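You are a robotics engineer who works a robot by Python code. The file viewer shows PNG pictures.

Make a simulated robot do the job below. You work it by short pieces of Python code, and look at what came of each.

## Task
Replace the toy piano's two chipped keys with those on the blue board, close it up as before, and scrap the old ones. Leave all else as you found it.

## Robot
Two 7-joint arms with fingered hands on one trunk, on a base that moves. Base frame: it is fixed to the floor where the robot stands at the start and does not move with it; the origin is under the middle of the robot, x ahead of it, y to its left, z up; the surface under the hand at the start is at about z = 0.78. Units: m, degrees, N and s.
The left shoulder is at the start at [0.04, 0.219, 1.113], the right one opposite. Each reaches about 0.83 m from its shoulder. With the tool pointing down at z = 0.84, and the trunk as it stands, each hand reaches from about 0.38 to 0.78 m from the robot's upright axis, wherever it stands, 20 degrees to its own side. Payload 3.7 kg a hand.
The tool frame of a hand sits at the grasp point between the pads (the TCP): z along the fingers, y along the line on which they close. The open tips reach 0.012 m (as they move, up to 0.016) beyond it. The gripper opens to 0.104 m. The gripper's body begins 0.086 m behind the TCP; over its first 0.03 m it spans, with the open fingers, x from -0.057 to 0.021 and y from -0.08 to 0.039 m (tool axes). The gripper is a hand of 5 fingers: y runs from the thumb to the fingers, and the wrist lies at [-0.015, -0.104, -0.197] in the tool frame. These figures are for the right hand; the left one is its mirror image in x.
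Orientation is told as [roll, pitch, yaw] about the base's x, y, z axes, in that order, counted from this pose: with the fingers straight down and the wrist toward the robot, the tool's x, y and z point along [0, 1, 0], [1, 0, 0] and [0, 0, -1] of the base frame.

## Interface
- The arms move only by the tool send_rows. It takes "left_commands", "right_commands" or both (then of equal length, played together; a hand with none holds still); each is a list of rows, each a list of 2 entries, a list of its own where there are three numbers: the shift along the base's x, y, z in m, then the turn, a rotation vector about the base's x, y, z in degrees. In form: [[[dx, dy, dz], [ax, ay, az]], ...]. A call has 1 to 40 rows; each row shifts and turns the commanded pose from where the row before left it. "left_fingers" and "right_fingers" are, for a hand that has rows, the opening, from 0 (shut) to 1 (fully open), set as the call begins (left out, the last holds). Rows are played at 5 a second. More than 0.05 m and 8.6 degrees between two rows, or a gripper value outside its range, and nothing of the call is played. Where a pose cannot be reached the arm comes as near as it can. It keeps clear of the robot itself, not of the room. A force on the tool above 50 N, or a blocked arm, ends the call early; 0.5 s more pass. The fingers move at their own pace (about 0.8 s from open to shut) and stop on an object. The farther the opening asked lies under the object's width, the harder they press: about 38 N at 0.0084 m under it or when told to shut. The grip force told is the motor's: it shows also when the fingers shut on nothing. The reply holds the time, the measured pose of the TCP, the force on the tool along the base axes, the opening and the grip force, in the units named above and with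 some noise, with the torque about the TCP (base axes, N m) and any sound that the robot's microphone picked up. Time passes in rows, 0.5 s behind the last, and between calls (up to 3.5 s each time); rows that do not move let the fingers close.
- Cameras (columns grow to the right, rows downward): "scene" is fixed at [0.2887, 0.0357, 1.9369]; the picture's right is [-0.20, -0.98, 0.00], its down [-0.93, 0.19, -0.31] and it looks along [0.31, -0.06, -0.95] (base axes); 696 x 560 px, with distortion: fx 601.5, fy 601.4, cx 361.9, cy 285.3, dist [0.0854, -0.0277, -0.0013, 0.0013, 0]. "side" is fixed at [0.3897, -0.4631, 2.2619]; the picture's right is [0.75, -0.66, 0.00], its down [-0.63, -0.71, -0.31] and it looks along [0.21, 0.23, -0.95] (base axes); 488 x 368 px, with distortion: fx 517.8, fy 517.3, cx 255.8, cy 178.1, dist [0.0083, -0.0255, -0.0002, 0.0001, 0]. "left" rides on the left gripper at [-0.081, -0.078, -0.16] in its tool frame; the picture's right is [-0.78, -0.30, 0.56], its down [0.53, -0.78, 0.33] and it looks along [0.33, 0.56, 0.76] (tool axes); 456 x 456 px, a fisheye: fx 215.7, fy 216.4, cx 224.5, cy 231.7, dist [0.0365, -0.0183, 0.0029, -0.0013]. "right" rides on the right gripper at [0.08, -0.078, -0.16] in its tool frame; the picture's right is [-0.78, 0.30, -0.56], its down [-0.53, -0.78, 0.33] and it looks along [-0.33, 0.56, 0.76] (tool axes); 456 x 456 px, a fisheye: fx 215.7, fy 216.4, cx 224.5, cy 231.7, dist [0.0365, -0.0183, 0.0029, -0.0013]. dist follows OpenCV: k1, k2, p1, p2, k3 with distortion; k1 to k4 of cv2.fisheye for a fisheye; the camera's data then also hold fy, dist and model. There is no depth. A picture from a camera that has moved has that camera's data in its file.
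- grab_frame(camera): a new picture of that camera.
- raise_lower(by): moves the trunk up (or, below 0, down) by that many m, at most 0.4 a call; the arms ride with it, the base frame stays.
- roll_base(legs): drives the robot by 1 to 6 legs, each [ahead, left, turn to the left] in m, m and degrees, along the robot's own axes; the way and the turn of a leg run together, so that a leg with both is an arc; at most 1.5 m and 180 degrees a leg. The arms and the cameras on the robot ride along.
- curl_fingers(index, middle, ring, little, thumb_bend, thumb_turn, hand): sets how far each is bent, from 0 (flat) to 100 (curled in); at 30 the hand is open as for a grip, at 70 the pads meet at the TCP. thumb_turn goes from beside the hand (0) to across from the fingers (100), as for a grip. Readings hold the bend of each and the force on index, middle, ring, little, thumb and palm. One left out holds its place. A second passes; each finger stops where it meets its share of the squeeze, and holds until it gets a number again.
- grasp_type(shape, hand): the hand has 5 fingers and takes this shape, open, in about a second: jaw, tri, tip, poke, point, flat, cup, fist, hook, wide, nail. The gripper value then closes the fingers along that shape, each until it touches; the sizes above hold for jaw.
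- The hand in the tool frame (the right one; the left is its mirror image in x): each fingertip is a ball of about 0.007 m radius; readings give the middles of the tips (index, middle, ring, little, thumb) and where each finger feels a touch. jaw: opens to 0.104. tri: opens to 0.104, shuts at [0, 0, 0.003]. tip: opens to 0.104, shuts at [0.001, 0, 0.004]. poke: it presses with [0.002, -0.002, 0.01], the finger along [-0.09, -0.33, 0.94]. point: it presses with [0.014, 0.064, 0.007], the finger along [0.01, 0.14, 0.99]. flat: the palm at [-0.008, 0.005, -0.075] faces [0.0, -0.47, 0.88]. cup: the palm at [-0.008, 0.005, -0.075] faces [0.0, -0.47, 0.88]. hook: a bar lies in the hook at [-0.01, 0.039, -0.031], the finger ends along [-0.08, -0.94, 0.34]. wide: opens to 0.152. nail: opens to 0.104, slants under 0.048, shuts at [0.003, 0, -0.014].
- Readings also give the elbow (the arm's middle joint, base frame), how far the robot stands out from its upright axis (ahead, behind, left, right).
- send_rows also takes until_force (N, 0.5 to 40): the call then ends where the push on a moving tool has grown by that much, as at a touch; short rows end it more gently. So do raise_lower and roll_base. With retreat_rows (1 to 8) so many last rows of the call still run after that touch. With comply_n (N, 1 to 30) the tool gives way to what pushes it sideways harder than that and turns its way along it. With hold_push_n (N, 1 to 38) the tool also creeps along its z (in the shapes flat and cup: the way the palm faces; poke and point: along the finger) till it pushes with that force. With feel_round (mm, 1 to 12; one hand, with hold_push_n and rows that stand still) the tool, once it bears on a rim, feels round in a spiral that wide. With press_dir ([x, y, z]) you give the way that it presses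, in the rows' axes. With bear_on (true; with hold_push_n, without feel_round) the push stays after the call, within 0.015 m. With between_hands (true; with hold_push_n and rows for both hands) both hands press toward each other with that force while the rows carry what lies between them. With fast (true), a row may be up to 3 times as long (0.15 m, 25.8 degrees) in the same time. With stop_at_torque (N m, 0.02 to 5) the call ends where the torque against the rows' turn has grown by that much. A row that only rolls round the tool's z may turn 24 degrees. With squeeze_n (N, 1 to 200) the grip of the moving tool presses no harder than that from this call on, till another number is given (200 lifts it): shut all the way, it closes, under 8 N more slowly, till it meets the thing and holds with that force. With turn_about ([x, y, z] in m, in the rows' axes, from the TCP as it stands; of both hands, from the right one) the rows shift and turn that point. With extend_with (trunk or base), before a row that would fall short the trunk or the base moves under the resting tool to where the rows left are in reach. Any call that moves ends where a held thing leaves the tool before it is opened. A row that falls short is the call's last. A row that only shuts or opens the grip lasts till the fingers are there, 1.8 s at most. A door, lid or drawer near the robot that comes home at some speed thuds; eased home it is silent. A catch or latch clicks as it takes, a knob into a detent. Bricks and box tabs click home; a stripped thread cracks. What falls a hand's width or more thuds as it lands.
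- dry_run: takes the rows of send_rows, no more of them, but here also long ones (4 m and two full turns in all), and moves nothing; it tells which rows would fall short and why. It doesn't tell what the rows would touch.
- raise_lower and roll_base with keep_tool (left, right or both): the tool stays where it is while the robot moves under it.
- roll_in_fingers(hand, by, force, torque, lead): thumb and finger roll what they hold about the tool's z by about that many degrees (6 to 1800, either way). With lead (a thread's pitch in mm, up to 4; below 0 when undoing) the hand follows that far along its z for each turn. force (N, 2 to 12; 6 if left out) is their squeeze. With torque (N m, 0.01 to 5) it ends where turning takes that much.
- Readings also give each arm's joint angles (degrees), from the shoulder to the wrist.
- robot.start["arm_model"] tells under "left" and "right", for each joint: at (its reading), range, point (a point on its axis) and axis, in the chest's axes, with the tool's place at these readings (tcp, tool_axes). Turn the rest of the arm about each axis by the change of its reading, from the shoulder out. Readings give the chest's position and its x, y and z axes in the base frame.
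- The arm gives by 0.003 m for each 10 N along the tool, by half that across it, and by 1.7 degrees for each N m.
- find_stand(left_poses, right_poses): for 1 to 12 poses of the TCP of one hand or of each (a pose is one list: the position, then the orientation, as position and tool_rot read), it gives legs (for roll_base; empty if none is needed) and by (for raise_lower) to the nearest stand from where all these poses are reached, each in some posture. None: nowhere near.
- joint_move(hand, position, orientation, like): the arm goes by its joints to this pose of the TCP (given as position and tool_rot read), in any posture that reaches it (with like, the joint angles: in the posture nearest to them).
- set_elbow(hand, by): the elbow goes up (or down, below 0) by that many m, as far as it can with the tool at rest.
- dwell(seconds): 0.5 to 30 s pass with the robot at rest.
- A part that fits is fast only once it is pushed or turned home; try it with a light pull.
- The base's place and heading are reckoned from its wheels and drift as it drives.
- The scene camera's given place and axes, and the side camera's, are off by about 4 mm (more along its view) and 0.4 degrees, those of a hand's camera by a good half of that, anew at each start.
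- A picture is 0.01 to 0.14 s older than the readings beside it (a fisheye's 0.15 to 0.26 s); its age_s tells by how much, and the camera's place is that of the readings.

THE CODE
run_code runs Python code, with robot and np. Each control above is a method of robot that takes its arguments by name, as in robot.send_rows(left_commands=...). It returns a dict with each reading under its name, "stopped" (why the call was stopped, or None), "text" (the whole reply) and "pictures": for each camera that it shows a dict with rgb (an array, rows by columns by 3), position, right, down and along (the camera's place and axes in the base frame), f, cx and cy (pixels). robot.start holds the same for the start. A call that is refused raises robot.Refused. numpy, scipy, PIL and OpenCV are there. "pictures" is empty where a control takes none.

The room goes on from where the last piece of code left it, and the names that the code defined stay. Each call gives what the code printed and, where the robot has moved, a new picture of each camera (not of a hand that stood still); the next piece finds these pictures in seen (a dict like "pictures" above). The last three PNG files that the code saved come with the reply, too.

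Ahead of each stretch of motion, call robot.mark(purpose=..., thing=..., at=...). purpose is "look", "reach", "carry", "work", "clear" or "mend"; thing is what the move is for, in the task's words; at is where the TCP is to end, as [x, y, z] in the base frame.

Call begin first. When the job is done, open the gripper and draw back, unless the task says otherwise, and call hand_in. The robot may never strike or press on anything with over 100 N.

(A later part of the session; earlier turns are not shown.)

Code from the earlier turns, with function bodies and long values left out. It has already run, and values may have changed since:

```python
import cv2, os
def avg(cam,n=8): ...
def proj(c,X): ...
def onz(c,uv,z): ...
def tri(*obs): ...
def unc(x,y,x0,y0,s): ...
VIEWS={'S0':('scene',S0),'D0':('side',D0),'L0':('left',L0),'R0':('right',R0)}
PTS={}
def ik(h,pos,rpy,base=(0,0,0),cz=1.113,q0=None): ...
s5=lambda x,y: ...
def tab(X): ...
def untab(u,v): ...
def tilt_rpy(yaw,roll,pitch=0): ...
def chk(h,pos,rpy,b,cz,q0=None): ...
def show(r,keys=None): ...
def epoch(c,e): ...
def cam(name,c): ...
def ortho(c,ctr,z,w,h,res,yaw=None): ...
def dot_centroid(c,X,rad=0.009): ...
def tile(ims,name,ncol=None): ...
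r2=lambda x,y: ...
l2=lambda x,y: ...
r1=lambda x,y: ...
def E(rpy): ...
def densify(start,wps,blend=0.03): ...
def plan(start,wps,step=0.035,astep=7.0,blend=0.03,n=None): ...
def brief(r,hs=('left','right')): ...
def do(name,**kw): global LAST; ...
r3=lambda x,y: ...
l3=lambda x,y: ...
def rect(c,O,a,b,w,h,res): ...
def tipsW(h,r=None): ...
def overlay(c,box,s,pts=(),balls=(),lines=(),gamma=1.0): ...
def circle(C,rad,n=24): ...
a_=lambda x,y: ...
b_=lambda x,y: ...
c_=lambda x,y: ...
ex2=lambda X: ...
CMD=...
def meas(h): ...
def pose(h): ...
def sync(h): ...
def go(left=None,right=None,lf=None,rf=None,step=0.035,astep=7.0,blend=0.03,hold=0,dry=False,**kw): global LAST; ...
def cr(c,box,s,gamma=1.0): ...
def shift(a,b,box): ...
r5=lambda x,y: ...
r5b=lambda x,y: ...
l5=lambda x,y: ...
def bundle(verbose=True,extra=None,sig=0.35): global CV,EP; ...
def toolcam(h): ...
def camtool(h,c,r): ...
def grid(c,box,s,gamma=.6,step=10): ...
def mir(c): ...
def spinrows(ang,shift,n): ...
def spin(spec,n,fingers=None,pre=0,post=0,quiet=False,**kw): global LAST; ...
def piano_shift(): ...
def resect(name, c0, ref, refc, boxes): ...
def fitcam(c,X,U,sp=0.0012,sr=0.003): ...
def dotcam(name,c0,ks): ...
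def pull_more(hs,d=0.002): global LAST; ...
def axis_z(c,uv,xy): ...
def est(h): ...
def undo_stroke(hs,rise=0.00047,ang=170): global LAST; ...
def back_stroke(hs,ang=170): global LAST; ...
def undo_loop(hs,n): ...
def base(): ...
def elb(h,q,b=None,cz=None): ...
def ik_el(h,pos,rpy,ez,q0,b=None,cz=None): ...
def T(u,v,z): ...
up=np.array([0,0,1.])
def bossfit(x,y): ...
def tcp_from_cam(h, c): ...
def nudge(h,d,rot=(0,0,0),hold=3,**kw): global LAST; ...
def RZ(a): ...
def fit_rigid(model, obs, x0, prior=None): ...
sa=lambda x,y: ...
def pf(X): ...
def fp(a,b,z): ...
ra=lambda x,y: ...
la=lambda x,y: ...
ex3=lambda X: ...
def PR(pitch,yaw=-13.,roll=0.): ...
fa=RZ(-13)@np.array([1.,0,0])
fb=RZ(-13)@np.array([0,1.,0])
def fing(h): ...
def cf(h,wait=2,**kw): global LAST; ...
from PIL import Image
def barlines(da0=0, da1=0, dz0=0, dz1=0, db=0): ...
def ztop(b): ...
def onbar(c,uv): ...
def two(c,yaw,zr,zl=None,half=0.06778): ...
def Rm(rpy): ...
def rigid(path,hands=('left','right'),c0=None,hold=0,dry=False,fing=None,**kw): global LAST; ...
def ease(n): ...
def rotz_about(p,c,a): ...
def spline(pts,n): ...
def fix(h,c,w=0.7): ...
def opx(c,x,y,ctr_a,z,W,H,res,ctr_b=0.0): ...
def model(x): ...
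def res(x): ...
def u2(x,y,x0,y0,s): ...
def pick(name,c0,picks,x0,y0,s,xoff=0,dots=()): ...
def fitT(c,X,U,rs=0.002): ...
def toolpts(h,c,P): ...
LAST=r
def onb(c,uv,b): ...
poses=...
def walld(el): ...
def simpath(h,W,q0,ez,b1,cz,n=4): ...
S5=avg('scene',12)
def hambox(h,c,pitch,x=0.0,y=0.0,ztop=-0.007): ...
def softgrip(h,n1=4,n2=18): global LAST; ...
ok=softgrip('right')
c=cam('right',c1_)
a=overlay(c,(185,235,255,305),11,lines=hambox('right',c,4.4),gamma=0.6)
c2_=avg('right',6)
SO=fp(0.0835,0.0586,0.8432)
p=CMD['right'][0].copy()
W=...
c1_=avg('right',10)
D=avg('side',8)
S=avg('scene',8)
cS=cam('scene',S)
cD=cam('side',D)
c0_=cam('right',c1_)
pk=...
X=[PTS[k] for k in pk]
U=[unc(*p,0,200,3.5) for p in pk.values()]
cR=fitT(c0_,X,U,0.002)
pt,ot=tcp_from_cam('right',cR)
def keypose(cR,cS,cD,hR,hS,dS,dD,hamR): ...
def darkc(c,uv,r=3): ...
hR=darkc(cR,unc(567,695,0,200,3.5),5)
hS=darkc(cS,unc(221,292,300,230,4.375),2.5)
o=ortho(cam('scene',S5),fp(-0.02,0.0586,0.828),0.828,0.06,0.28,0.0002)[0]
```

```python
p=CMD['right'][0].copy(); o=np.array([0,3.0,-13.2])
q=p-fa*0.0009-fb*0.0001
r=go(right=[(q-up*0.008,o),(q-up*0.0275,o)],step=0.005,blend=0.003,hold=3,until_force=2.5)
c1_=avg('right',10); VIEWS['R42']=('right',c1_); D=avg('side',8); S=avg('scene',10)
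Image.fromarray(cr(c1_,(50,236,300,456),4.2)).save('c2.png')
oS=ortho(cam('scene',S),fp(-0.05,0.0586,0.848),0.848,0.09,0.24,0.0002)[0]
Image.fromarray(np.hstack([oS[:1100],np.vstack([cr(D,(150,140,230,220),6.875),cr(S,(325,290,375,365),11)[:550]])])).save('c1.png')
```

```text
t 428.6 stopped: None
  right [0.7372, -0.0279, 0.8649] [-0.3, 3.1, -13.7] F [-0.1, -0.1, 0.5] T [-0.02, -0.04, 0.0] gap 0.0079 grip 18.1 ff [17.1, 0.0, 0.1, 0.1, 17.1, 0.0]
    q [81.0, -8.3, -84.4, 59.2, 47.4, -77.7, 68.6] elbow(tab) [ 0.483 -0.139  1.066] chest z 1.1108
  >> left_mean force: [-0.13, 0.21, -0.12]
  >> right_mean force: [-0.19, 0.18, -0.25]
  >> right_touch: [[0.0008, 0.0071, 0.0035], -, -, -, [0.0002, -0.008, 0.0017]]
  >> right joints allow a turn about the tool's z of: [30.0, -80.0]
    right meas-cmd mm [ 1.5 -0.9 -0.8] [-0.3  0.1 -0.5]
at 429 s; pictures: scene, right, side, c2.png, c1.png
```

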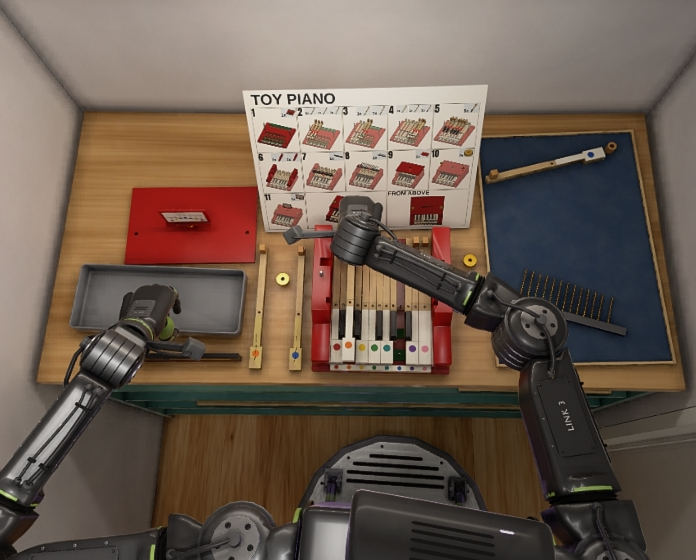

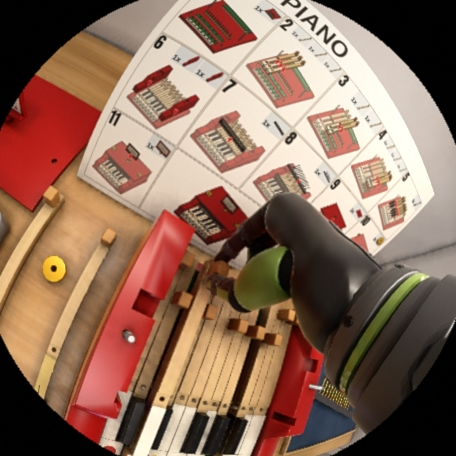

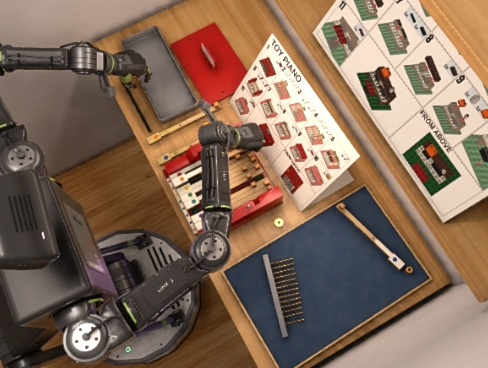

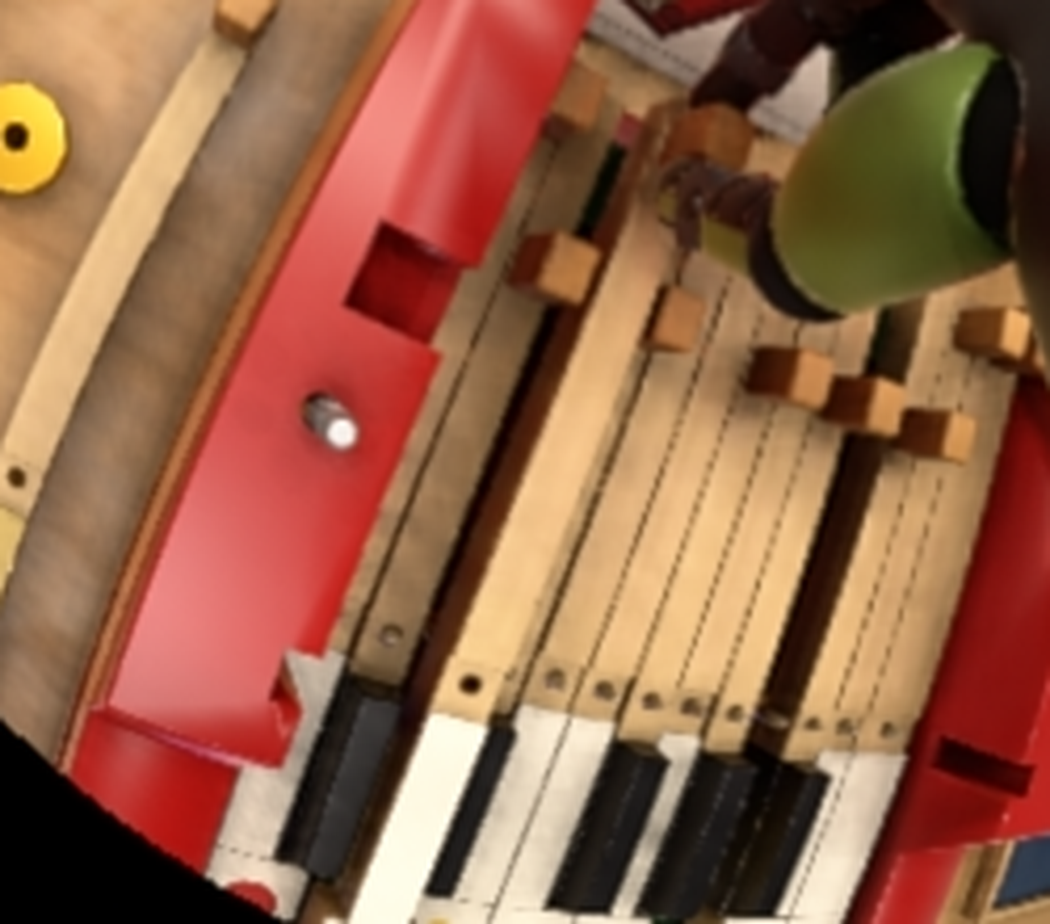

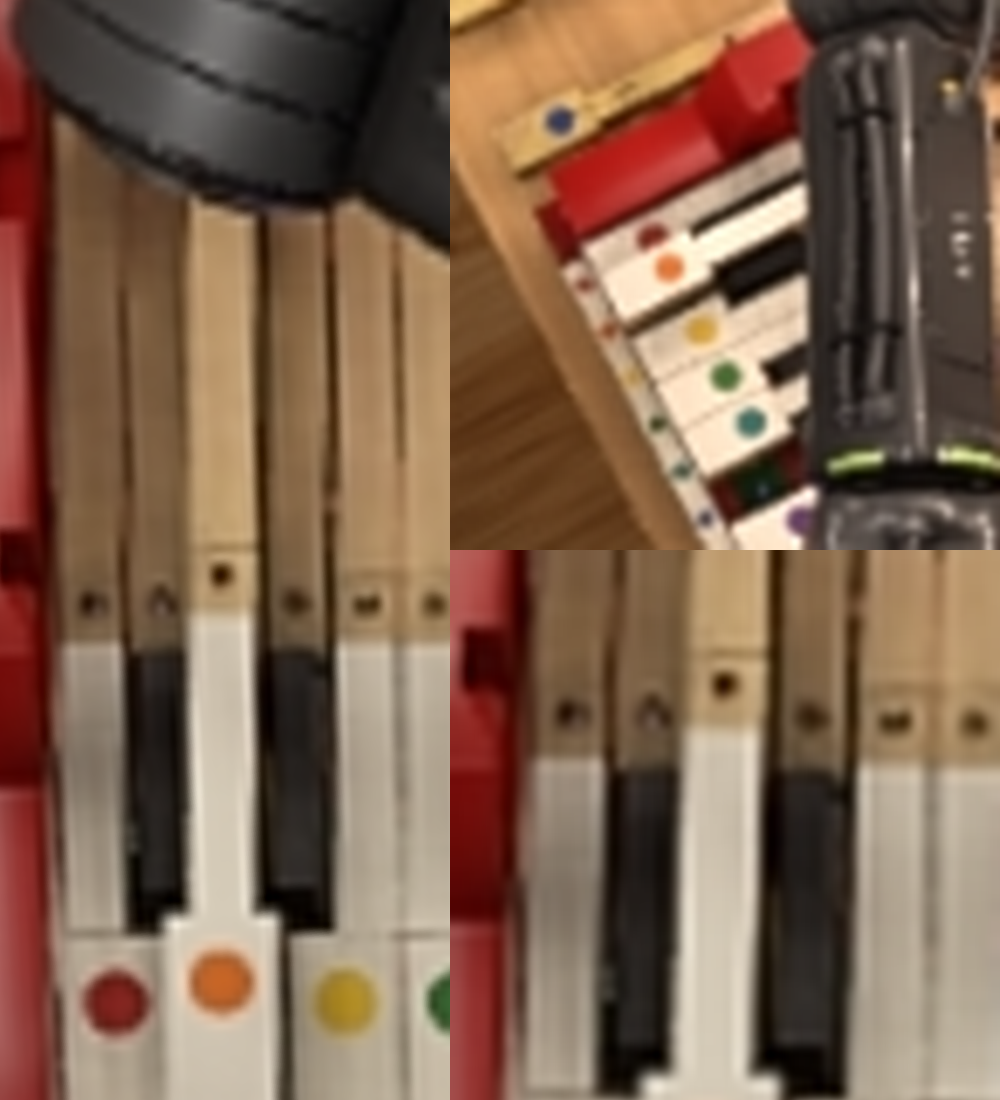

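```python
cS=cam('scene',S); cD=cam('side',D); c0_=cam('right',c1_)
pk={'hole1':(391,635),'hole4':(555,680),'hole5':(604,690),'hole6':(652,701),'hole7':(692,707),'hole8':(735,713),'hole10':(812,723),'hole11':(845,726),'hole12':(888,729),'studL':(343,433)}
cR=fitT(c0_,[PTS[k] for k in pk],[unc(*p,50,236,4.2) for p in pk.values()],0.002); print(cR['rms'])
pt,ot=tcp_from_cam('right',cR); print('tcp',pf(pt),ot,'read',pf(meas('right')[0]))
hR=darkc(cR,unc(470,684,50,236,4.2),5); hS=darkc(cS,np.ravel(proj(cS,fp(-0.045,0.0594,0.848))),2.5)
kp=keypose(cR,cS,cD,hR,hS,np.ravel(proj(cS,fp(-0.1264,0.0594,0.848))),unc(669-450,268,150,140,6.875),np.array([223.6,268.3]))
da=-0.0447-kp[0][0]; db=0.0586-kp[0][1]; print(da,db)
if abs(da)<0.0015 and abs(db)<0.0015:
    q=CMD['right'][0]+fa*da+fb*db; o=CMD['right'][1].copy()
    r=go(right=[(q-up*0.002,o),(q-up*0.0215,o)],step=0.002,blend=0.0,hold=3,until_force=2.0)
    print(pf(meas('right')[0]),np.array(LAST['right_fingertips'])[[0,4]])
    c1_=avg('right',8); VIEWS['R43']=('right',c1_); D=avg('side',8); S=avg('scene',10)
    Image.fromarray(cr(c1_,(50,236,300,456),4.2)).save('c2.png')
    oS=ortho(cam('scene',S),fp(-0.05,0.0586,0.828),0.828,0.09,0.24,0.0002)[0]
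    Image.fromarray(np.hstack([oS[100:1200],np.vstack([cr(D,(150,140,230,220),6.875),cr(S,(325,315,375,390),11)[100:650]])])).save('c1.png')
```

```text
0.25973112810242455
tcp [0.0834 0.0595 0.8642] [ -0.0504   3.1006 -13.8357] read [0.0842 0.058  0.8649]
hole [-0.045   0.0594  0.8478] [array([-0.,  0.]), array([ 0., -0.])] dot [-0.1266  0.0593  0.8485] [array([0., 0.]), array([ 0. , -0.1])] ham [0.0831 0.0593 0.8714]
0.0003430638413701656 -0.0008047554714806851
t 432.0 stopped: None
  right [0.7376, -0.0293, 0.8442] [-0.3, 3.1, -13.8] F [0.8, 0.4, 0.8] T [-0.04, 0.01, 0.0] gap 0.0079 grip 18.4 ff [16.9, 0.0, 0.0, 0.1, 16.9, 0.0]
    q [78.9, -8.5, -85.2, 58.1, 45.9, -75.8, 69.0] elbow(tab) [ 0.483 -0.139  1.055] chest z 1.1108
  >> left_mean force: [0.06, 0.04, 0.24]
  >> right_mean force: [-0.08, 0.18, -0.25]
  >> right_touch: [[0.001, 0.0079, 0.004], -, -, -, [-0.0002, -0.0072, 0.0014]]
  >> right joints allow a turn about the tool's z of: [30.0, -80.0]
    right meas-cmd mm [ 1.7 -1.4 -0. ] [-0.3  0.1 -0.6]
[0.0849 0.0567 0.8442] [[ 0.0013  0.0099  0.0032]
 [ 0.0002 -0.0119  0.0026]]
at 432 s; pictures: scene, right, side, c2.png, c1.png
```

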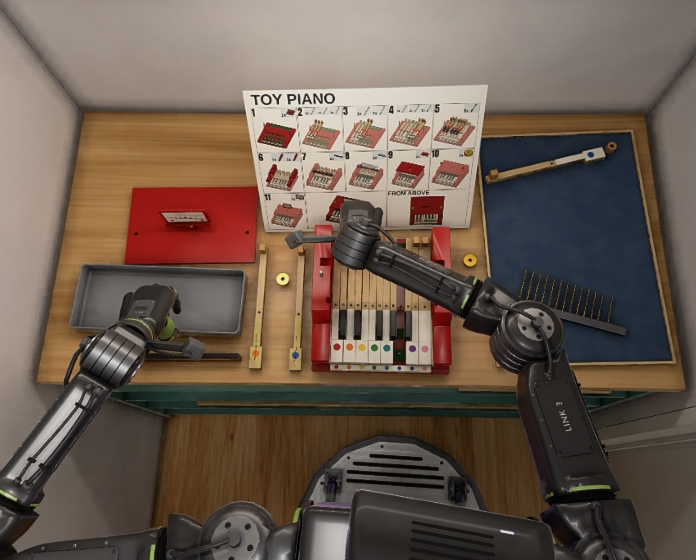

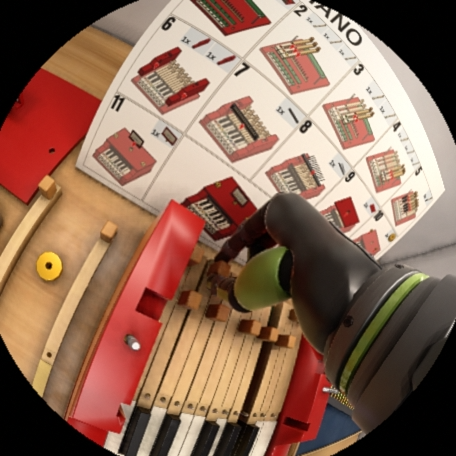

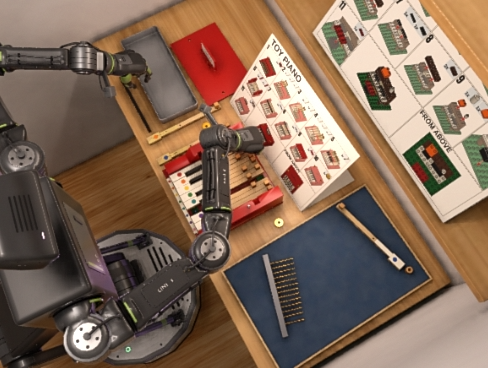

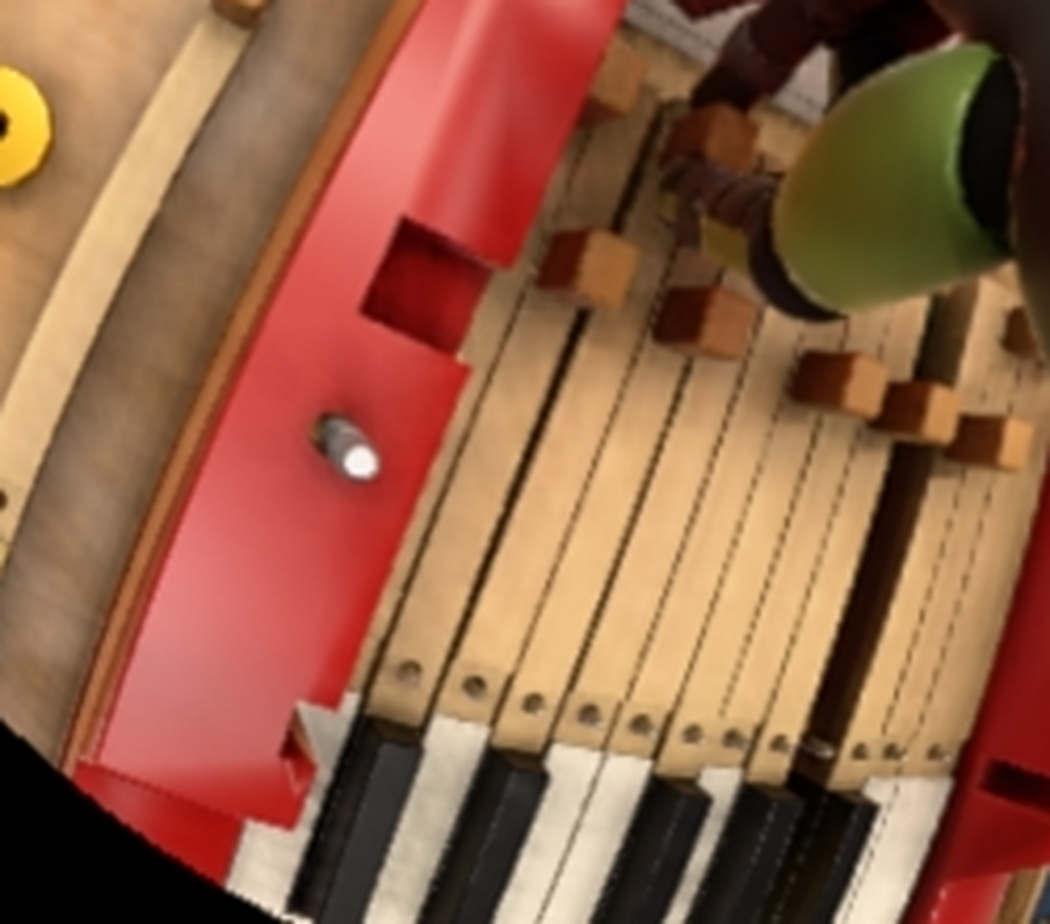

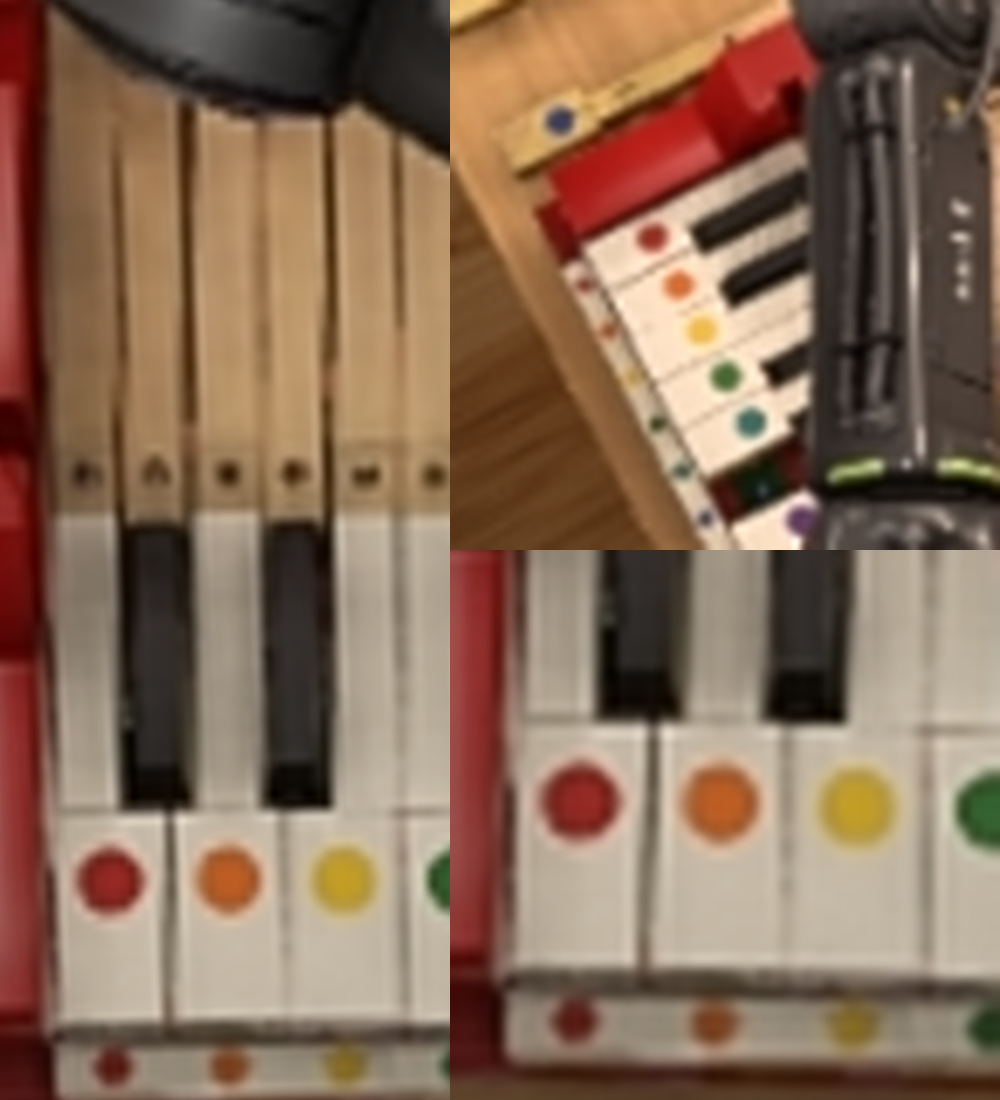

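```python
robot.mark(purpose='clear',thing='spare orange key',at=(CMD['right'][0]+up*0.08).tolist())
r=go(right=[(CMD['right'][0]-up*0.0006,CMD['right'][1])],rf=0.21,hold=3)
p=CMD['right'][0].copy()
r=go(right=[(p+up*0.025,CMD['right'][1]),(T(0.70,0.04,0.925),[0,4,8])],step=0.025,hold=2)
S=avg('scene',8); D=avg('side',8); cS=cam('scene',S); cD=cam('side',D)
b0=base(); th=np.linspace(0,2*np.pi,25)
def ring(R,h): P=[np.array([b0[0]+R*np.cos(t),b0[1]+R*np.sin(t),h]) for t in th]; return list(zip(P[:-1],P[1:]))
L=ring(0.26,0.15)+ring(0.26,0.30)+[(T(0.47,-0.4,0.0),T(0.47,0.5,0.0)),(T(0.451,-0.4,0.78),T(0.451,0.5,0.78))]
Image.fromarray(np.hstack([overlay(cS,(260,360,520,560),3.4,lines=L,gamma=0.6),overlay(cD,(40,168,280,368),3.4,lines=L,gamma=0.6)])).save('c1.png')
oS=ortho(cS,fp(-0.05,0.0,0.828),0.828,0.22,0.24,0.0003)[0]; Image.fromarray(oS).save('c2.png')
for (u,v,hd) in [(0.145,0.03,35),(0.16,0.0,30),(0.16,0.0,35),(0.16,-0.02,33),(0.17,-0.01,30)]:
    xy=T(u,v,0)
    for cz in (1.11,1.07):
        print((u,v,hd,cz),[ (lambda e:(e[0],e[1][[1,3,5]].tolist(),e[2].tolist()))(ik_el('right',*poses[k],1.03,[60,30,-60,60,60,-60,-30],(xy[0],xy[1],hd),cz)) for k in ('bP','bI')])
```

```text
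t 433.8 stopped: None
  right [0.7377, -0.0293, 0.8439] [-0.3, 3.1, -13.7] F [0.6, 0.2, 0.5] T [-0.01, -0.01, -0.01] gap 0.021 grip 0.2 ff [0.0, 0.0, 0.0, 0.0, 0.1, 0.1]
    q [78.8, -8.5, -85.2, 58.0, 45.9, -75.8, 68.9] elbow(tab) [ 0.481 -0.136  1.055] chest z 1.1108
  >> left_mean force: [0.11, -0.13, 0.0]
  >> right_mean force: [0.01, 0.09, 0.09]
  >> right joints allow a turn about the tool's z of: [30.0, -80.0]
    right meas-cmd mm [ 1.8 -1.4  0.3] [-0.3  0.1 -0.5]
t 435.7 stopped: None
  right [0.6944, -0.1135, 0.9244] [0.0, 4.0, 7.5] F [-0.4, 0.4, 0.0] T [0.02, -0.02, -0.03] gap 0.021 grip 0.0 ff [0.0, 0.0, 0.1, 0.0, 0.0, 0.0]
    q [85.2, 14.3, -80.2, 83.6, 60.5, -74.9, 47.3] elbow(tab) [ 0.479 -0.263  1.09 ] chest z 1.113
  >> left_mean force: [-0.33, -0.45, -0.18]
  >> right_mean force: [-0.03, 0.09, 0.31]
  >> right joints allow a turn about the tool's z of: [90.0, -90.0]
    right meas-cmd mm [ 2.1 -2.3 -0.6] [ 0.   0.  -0.5]
(0.145, 0.03, 35, 1.11) [(0.0, [58.0, 21.0, -106.0], [0.631, -0.171, 1.031]), (0.0, [75.0, 123.0, -91.0], [0.586, -0.266, 1.03])]
(0.145, 0.03, 35, 1.07) [(0.0, [71.0, 27.0, -99.0], [0.625, -0.212, 1.03]), (0.0, [81.0, 124.0, -91.0], [0.595, -0.268, 1.03])]
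(0.16, 0.0, 30, 1.11) [(0.0, [62.0, 35.0, -96.0], [0.625, -0.247, 1.03]), (0.0, [67.0, 120.0, -94.0], [0.615, -0.27, 1.03])]
(0.16, 0.0, 30, 1.07) [(0.0, [69.0, 38.0, -93.0], [0.626, -0.265, 1.03]), (0.0, [70.0, 121.0, -95.0], [0.624, -0.27, 1.03])]
(0.16, 0.0, 35, 1.11) [(0.0, [69.0, 41.0, -94.0], [0.625, -0.256, 1.03]), (0.0, [73.0, 123.0, -94.0], [0.618, -0.27, 1.03])]
(0.16, 0.0, 35, 1.07) [(0.0, [77.0, 44.0, -92.0], [0.627, -0.27, 1.03]), (0.0, [77.0, 125.0, -95.0], [0.627, -0.27, 1.03])]
(0.16, -0.02, 33, 1.11) [(0.0, [66.0, 41.0, -93.0], [0.627, -0.27, 1.03]), (0.0, [68.0, 120.0, -95.0], [0.627, -0.27, 1.03])]
(0.16, -0.02, 33, 1.07) [(0.0, [73.0, 44.0, -90.0], [0.629, -0.284, 1.03]), (0.0, [71.0, 121.0, -96.0], [0.635, -0.27, 1.03])]
(0.17, -0.01, 30, 1.11) [(0.0, [65.0, 43.0, -92.0], [0.627, -0.275, 1.03]), (0.0, [65.0, 120.0, -96.0], [0.629, -0.27, 1.03])]
(0.17, -0.01, 30, 1.07) [(0.0, [71.0, 45.0, -90.0], [0.63, -0.288, 1.03]), (0.0, [68.0, 122.0, -96.0], [0.638, -0.27, 1.03])]
at 436 s; pictures: scene, right, side, c1.png, c2.png
```

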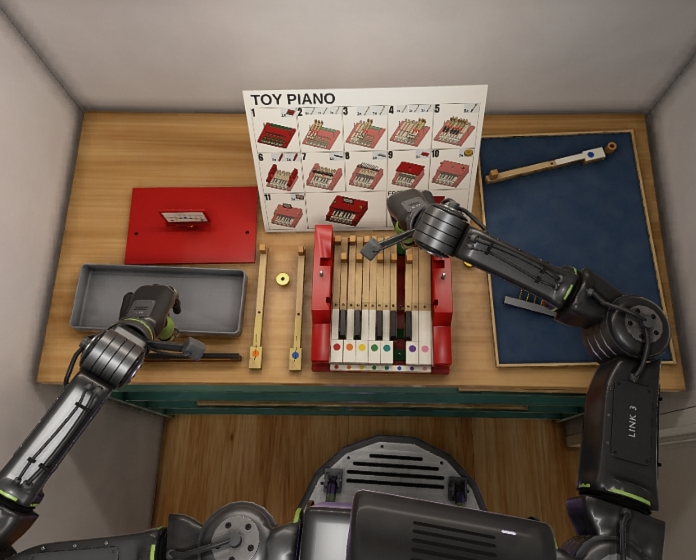

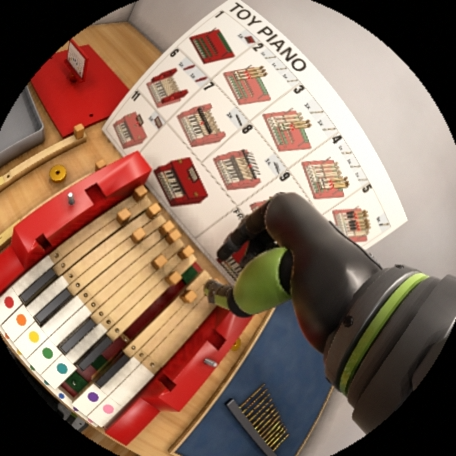

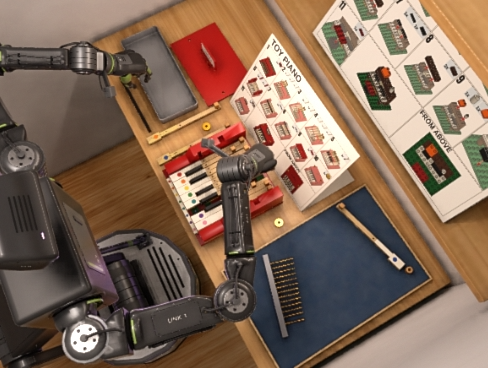

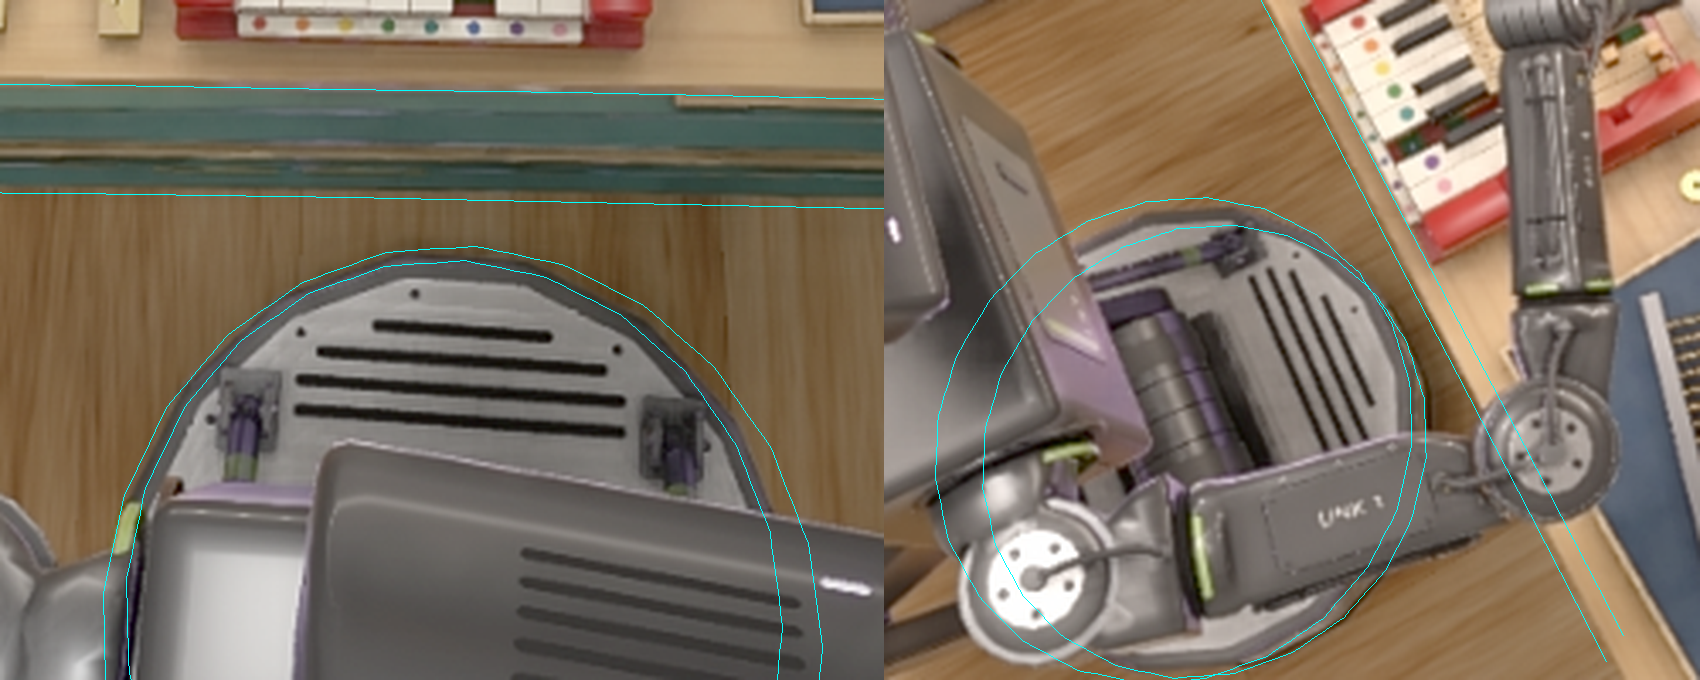

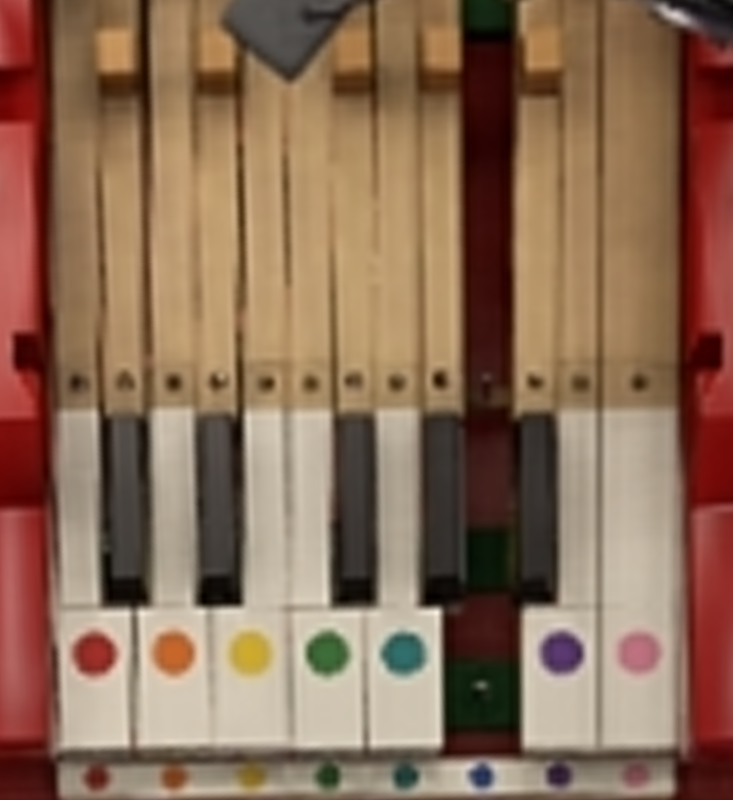

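```python
print([np.round(tab(onz(cS,p,0.0)),3).tolist() for p in [(165,420),(157,490),(150,555)]], np.round(tab(onz(cS,(37,380),0.781)),3), np.round(tab(onz(cS,(83,112),0.781)),3))
b0=base()
for hd in (36,40,44):
    print(hd,[ (lambda e:(e[0],e[1].tolist(),e[2].tolist()))(ik_el('right',*poses[k],1.04,[60,30,-60,60,60,-60,-30],(b0[0],b0[1],hd),1.112)) for k in ('bP','bI')])
    print('   keep',ik_el('right',CMD['right'][0],CMD['right'][1],1.08,LAST['right_joint angles'],(b0[0],b0[1],hd),1.112))
print(LAST['stands out'] if 'stands out' in LAST else [k for k in LAST if 'stand' in k])
```

```text
[[0.456, 0.73, 0.0], [0.252, 0.727, 0.0], [0.077, 0.723, 0.0]] [0.456 0.718 0.781] [1.038 0.724 0.781]
36 [(0.0, [49.0, 66.0, -14.0, 24.0, 81.0, -100.0, -106.0], [0.627, -0.197, 1.04]), (0.0, [12.0, 77.0, -19.0, 123.0, 44.0, -90.0, 85.0], [0.59, -0.267, 1.04])]
   keep (0.0, array([ 151.,   94., -145.,  130.,   61.,  -83.,   66.]), array([ 0.58 , -0.294,  1.095]))
40 [(0.0, [33.0, 72.0, -7.0, 29.0, 90.0, -98.0, -105.0], [0.626, -0.205, 1.04]), (0.1, [132.0, 93.0, -145.0, 126.0, 48.0, -81.0, 93.0], [0.6, -0.265, 1.097])]
   keep (0.0, array([ 126.,  101., -119.,  132.,   60.,  -85.,   64.]), array([ 0.576, -0.292,  1.08 ]))
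44 [(0.0, [11.0, 75.0, 12.0, 31.0, 94.0, -98.0, -105.0], [0.626, -0.204, 1.04]), (0.0, [139.0, 107.0, -145.0, 128.0, 43.0, -89.0, 84.0], [0.584, -0.267, 1.041])]
   keep (0.0, array([ 112.,  107., -104.,  134.,   61.,  -84.,   63.]), array([ 0.57 , -0.291,  1.08 ]))
[0.61, 0.373, 0.6, 0.344]
at 436 s; pictures: none, as the robot has not moved
```

```python
def leg_to(xy,hd):
    b=base(); th=np.radians(hd-b[2]); d=Rm([0,0,-b[2]]).apply([xy[0]-b[0],xy[1]-b[1],0])[:2]
    A=np.eye(2) if abs(th)<1e-6 else np.array([[np.sin(th),-(1-np.cos(th))],[1-np.cos(th),np.sin(th)]])/th
    s=np.linalg.solve(A,d); return [float(s[0]),float(s[1]),float(hd-b[2])]
BASE_BAR=base()
NB=np.array([0.8284,-0.3372,0.820])
robot.mark(purpose='reach',thing='spare blue key',at=NB.tolist())
lg=leg_to(T(0.16,0.0,0),30.5); print(lg)
b0=base(); mR=meas('right')
r=do('roll_base',legs=[lg],keep_tool='right')
print(base(),tab(np.r_[base()[:2],0]),mR,meas('right'))
```

```text
[0.004577834394854663, -0.03124343291389736, 45.7]
t 442.5 stopped: None
  left [0.2693, 0.5192, 0.9194] [0.4, -0.4, 33.7] F [-0.7, 1.5, 0.8] T [-0.03, -0.01, 0.0] gap 0.0234 grip 0.0 ff [0.0, 0.1, 0.1, 0.0, 0.0, 0.1]
    q [74.0, 102.3, -75.8, 127.6, 70.1, -55.2, 36.6] elbow(tab) [-0.205  0.394  1.132] chest z 1.1137
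  right [0.6913, -0.1178, 0.9246] [0.2, 3.9, 7.2] F [-0.2, -0.2, -0.7] T [-0.02, -0.01, -0.03] gap 0.021 grip 0.0 ff [0.0, 0.1, 0.0, 0.0, 0.1, 0.1]
    q [77.6, 78.8, -73.3, 127.3, 59.6, -83.8, 71.3] elbow(tab) [ 0.603 -0.305  1.1  ] chest z 1.1137
(0.1581, -0.0292, 30.3) [0.1607 0.0054 0.    ] (array([ 0.6944, -0.1135,  0.9244]), array([0. , 4. , 7.5])) (array([ 0.6913, -0.1178,  0.9246]), array([0.2, 3.9, 7.2]))
at 443 s; pictures: scene, right, left, side
```

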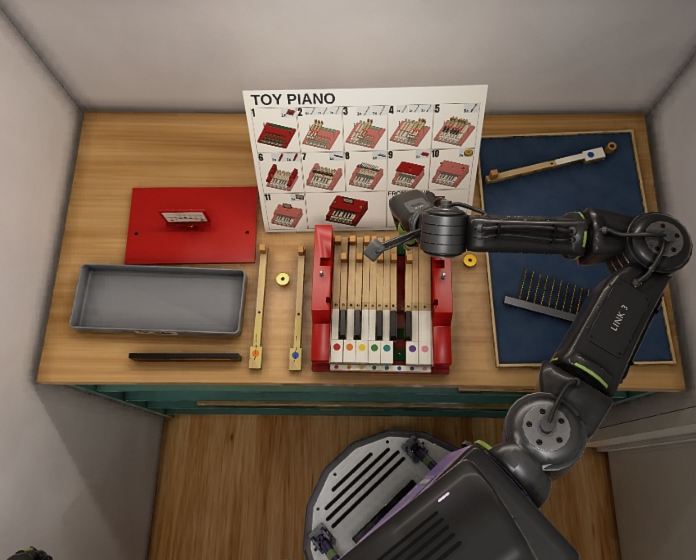

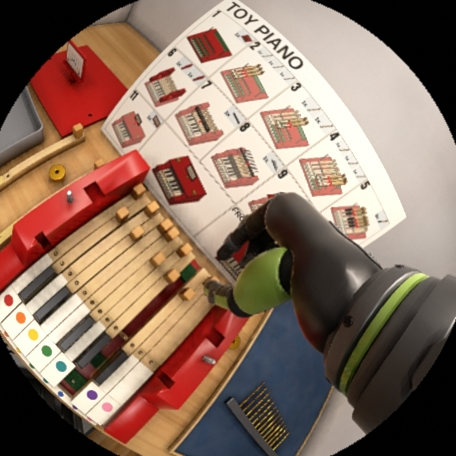

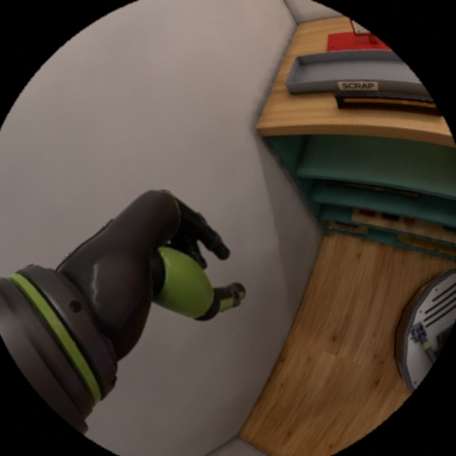

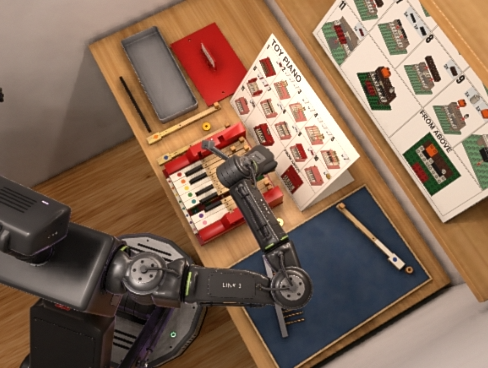

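```python
c1_=avg('right',8); VIEWS['R44']=('right',c1_)
cR=dotcam('right',c1_,['red','yellow','green','teal','purple','pink']); pt,ot=tcp_from_cam('right',cR); print(cR['rms'],pt,ot,meas('right'))
OFFR=pt-meas('right')[0]; print(OFFR, ot-meas('right')[1])
CMD['right']=[pt.copy(),np.array([0,4.0,ot[2]+0.4])]
b1=base(); qR=LAST['right_joint angles']
W=[(CMD['right'][0],CMD['right'][1]),(T(0.75,-0.10,0.915),[0,4,35]),(T(0.79,-0.185,0.885),[0,4.4,65]),(T(0.872,-0.175,0.85),[0,4.4,92])]
for ez in (1.10,1.03,0.98):
    print(ez); simpath('right',W,qR,ez,b1,1.113,3)
```

```text
0.14131663728989613 [ 0.6918 -0.1144  0.9248] [0.3432 3.9795 7.3959] (array([ 0.6913, -0.1178,  0.9246]), array([0.2, 3.9, 7.2]))
[0.0005 0.0034 0.0002] [0.1432 0.0795 0.1959]
1.1
   [ 0.717 -0.009  0.922] [ 0.  4. 17.] 0.0 [ 147.   90. -145.  126.   65.  -71.   54.] [ 0.569 -0.349  1.115] wall 0.151
   [ 0.733 -0.054  0.918] [ 0.  4. 26.] 0.0 [ 108.   99. -104.  122.   73.  -65.   31.] [ 0.534 -0.381  1.1  ] wall 0.119
   [ 0.75  -0.1    0.915] [ 0.  4. 35.] 0.0 [101. 104. -98. 115.  85. -61.   7.] [ 0.509 -0.399  1.1  ] wall 0.101
   [ 0.763 -0.128  0.905] [ 0.  4. 45.] 0.0 [100. 105. -98. 107.  96. -60. -15.] [ 0.504 -0.402  1.1  ] wall 0.098
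   [ 0.777 -0.157  0.895] [ 0.  4. 55.] 0.0 [ 100.  105. -100.   98.  106.  -63.  -36.] [ 0.507 -0.4    1.1  ] wall 0.100
   [ 0.79  -0.185  0.885] [ 0.  4. 65.] 0.0 [ 101.  103. -103.   87.  114.  -68.  -55.] [ 0.517 -0.393  1.1  ] wall 0.107
   [ 0.817 -0.182  0.873] [ 0.  4. 74.] 0.0 [ 116.   95. -120.   75.  119.  -72.  -69.] [ 0.55  -0.367  1.1  ] wall 0.133
   [ 0.845 -0.178  0.862] [ 0.  4. 83.] 0.0 [ 62.  85. -69.  60. 124. -78. -84.] [ 0.584 -0.332  1.1  ] wall 0.168
   [ 0.872 -0.175  0.85 ] [ 0.  4. 92.] 0.0 [  83.   74.  -96.   41.  131.  -85. -100.] [ 0.62 -0.28  1.1 ] wall 0.220
1.03
   [ 0.717 -0.009  0.922] [ 0.  4. 17.] 0.2 [ 147.   90. -145.  126.   65.  -71.   54.] [ 0.569 -0.35   1.114] wall 0.150
   [ 0.733 -0.054  0.918] [ 0.  4. 26.] 0.0 [ 158.  107. -145.  122.   68.  -79.   25.] [ 0.536 -0.365  1.03 ] wall 0.135
   [ 0.75  -0.1    0.915] [ 0.  4. 35.] 0.0 [ 144.  110. -129.  115.   78.  -75.    4.] [ 0.512 -0.384  1.03 ] wall 0.116
   [ 0.763 -0.128  0.905] [ 0.  4. 45.] 0.0 [ 141.  111. -126.  107.   86.  -75.  -15.] [ 0.506 -0.387  1.03 ] wall 0.113
   [ 0.777 -0.157  0.895] [ 0.  4. 55.] 0.0 [ 142.  111. -127.   98.   93.  -77.  -34.] [ 0.508 -0.386  1.03 ] wall 0.114
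   [ 0.79  -0.185  0.885] [ 0.  4. 65.] 0.0 [ 147.  109. -131.   87.   98.  -82.  -51.] [ 0.517 -0.38   1.03 ] wall 0.120
   [ 0.817 -0.182  0.873] [ 0.  4. 74.] 0.1 [ 149.   99. -145.   75.  111.  -78.  -67.] [ 0.549 -0.366  1.071] wall 0.134
   [ 0.845 -0.178  0.862] [ 0.  4. 83.] 0.0 [ 19.  72.   1.  60.  97. -93. -78.] [ 0.582 -0.318  1.03 ] wall 0.182
   [ 0.872 -0.175  0.85 ] [ 0.  4. 92.] 0.0 [  45.   65.  -14.   41.   85. -102.  -95.] [ 0.616 -0.262  1.03 ] wall 0.238
0.98
   [ 0.717 -0.009  0.922] [ 0.  4. 17.] 0.3 [ 147.   90. -145.  126.   65.  -71.   54.] [ 0.569 -0.35   1.114] wall 0.150
   [ 0.733 -0.054  0.918] [ 0.  4. 26.] 0.2 [ 158.  108. -145.  122.   68.  -79.   25.] [ 0.536 -0.365  1.029] wall 0.135
   [ 0.75  -0.1    0.915] [ 0.  4. 35.] 0.0 [ 163.  118. -139.  115.   72.  -86.    1.] [ 0.516 -0.358  0.98 ] wall 0.142
   [ 0.763 -0.128  0.905] [ 0.  4. 45.] 0.0 [ 161.  118. -135.  107.   79.  -86.  -17.] [ 0.511 -0.362  0.98 ] wall 0.138
   [ 0.777 -0.157  0.895] [ 0.  4. 55.] 0.0 [ 162.  118. -135.   98.   84.  -89.  -34.] [ 0.514 -0.36   0.98 ] wall 0.140
   [ 0.79  -0.185  0.885] [ 0.  4. 65.] 0.0 [ 167.  117. -137.   87.   86.  -94.  -51.] [ 0.524 -0.352  0.98 ] wall 0.148
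   [ 0.817 -0.182  0.873] [ 0.  4. 74.] 0.3 [ 150.   99. -145.   75.  111.  -78.  -67.] [ 0.548 -0.366  1.071] wall 0.134
   [ 0.845 -0.178  0.862] [ 0.  4. 83.] 0.0 [  25.   59.   20.   60.   73. -107.  -79.] [ 0.588 -0.277  0.98 ] wall 0.223
   [ 0.872 -0.175  0.85 ] [ 0.  4. 92.] 0.0 [  46.   53.   18.   41.   52. -113. -100.] [ 0.623 -0.22   1.001] wall 0.280
at 443 s; pictures: none, as the robot has not moved
```

```python
W=[(T(0.748,-0.10,0.917),[0,4,33]),(T(0.79,-0.19,0.885),[0,4.4,66]),(T(0.878,-0.178,0.852),[0,4.4,92.2])]
r=go(right=W,dry=True,step=0.025,astep=6)
r=go(right=W,rf=0.23,step=0.025,astep=6,hold=3)
c1_=avg('right',8); VIEWS['R45']=('right',c1_)
print(LAST['right_fingertips'])
Image.fromarray(cr(c1_,(0,0,456,456),2.2)).save('c1.png')
```

```text
17 rows every row is in reach
right fingertips at the last pose, as now bent (base frame): [[0.818, -0.347, 0.846], [0.828, -0.364, 0.899], [0.844, -0.366, 0.908], [0.856, -0.366, 0.914], [0.819, -0.383, 0.85]]
t 447.3 stopped: None
  right [0.8188, -0.3643, 0.852] [0.5, 4.6, 91.7] F [1.0, -0.3, 0.1] T [-0.03, -0.03, -0.02] gap 0.0225 grip 0.1 ff [0.0, 0.0, 0.0, 0.1, 0.0, 0.1]
    q [76.9, 70.6, -83.1, 33.2, 124.1, -89.8, -101.3] elbow(tab) [ 0.623 -0.264  1.087] chest z 1.1159
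  >> left_mean force: [-0.06, 0.37, 0.19]
  >> right_mean force: [-0.11, -0.08, 0.31]
  >> right joints allow a turn about the tool's z of: [240.0, -10.0]
    right meas-cmd mm [-0.5 -1.9  0. ] [ 0.5  0.2 -0.5]
[[0.0006, 0.0192, 0.0039], [-0.0086, -0.0038, -0.0469], [-0.0251, -0.0069, -0.0561], [-0.0375, -0.0079, -0.0617], [-0.0005, -0.02, 0.0032]]
at 447 s; pictures: scene, right, side, c1.png
```

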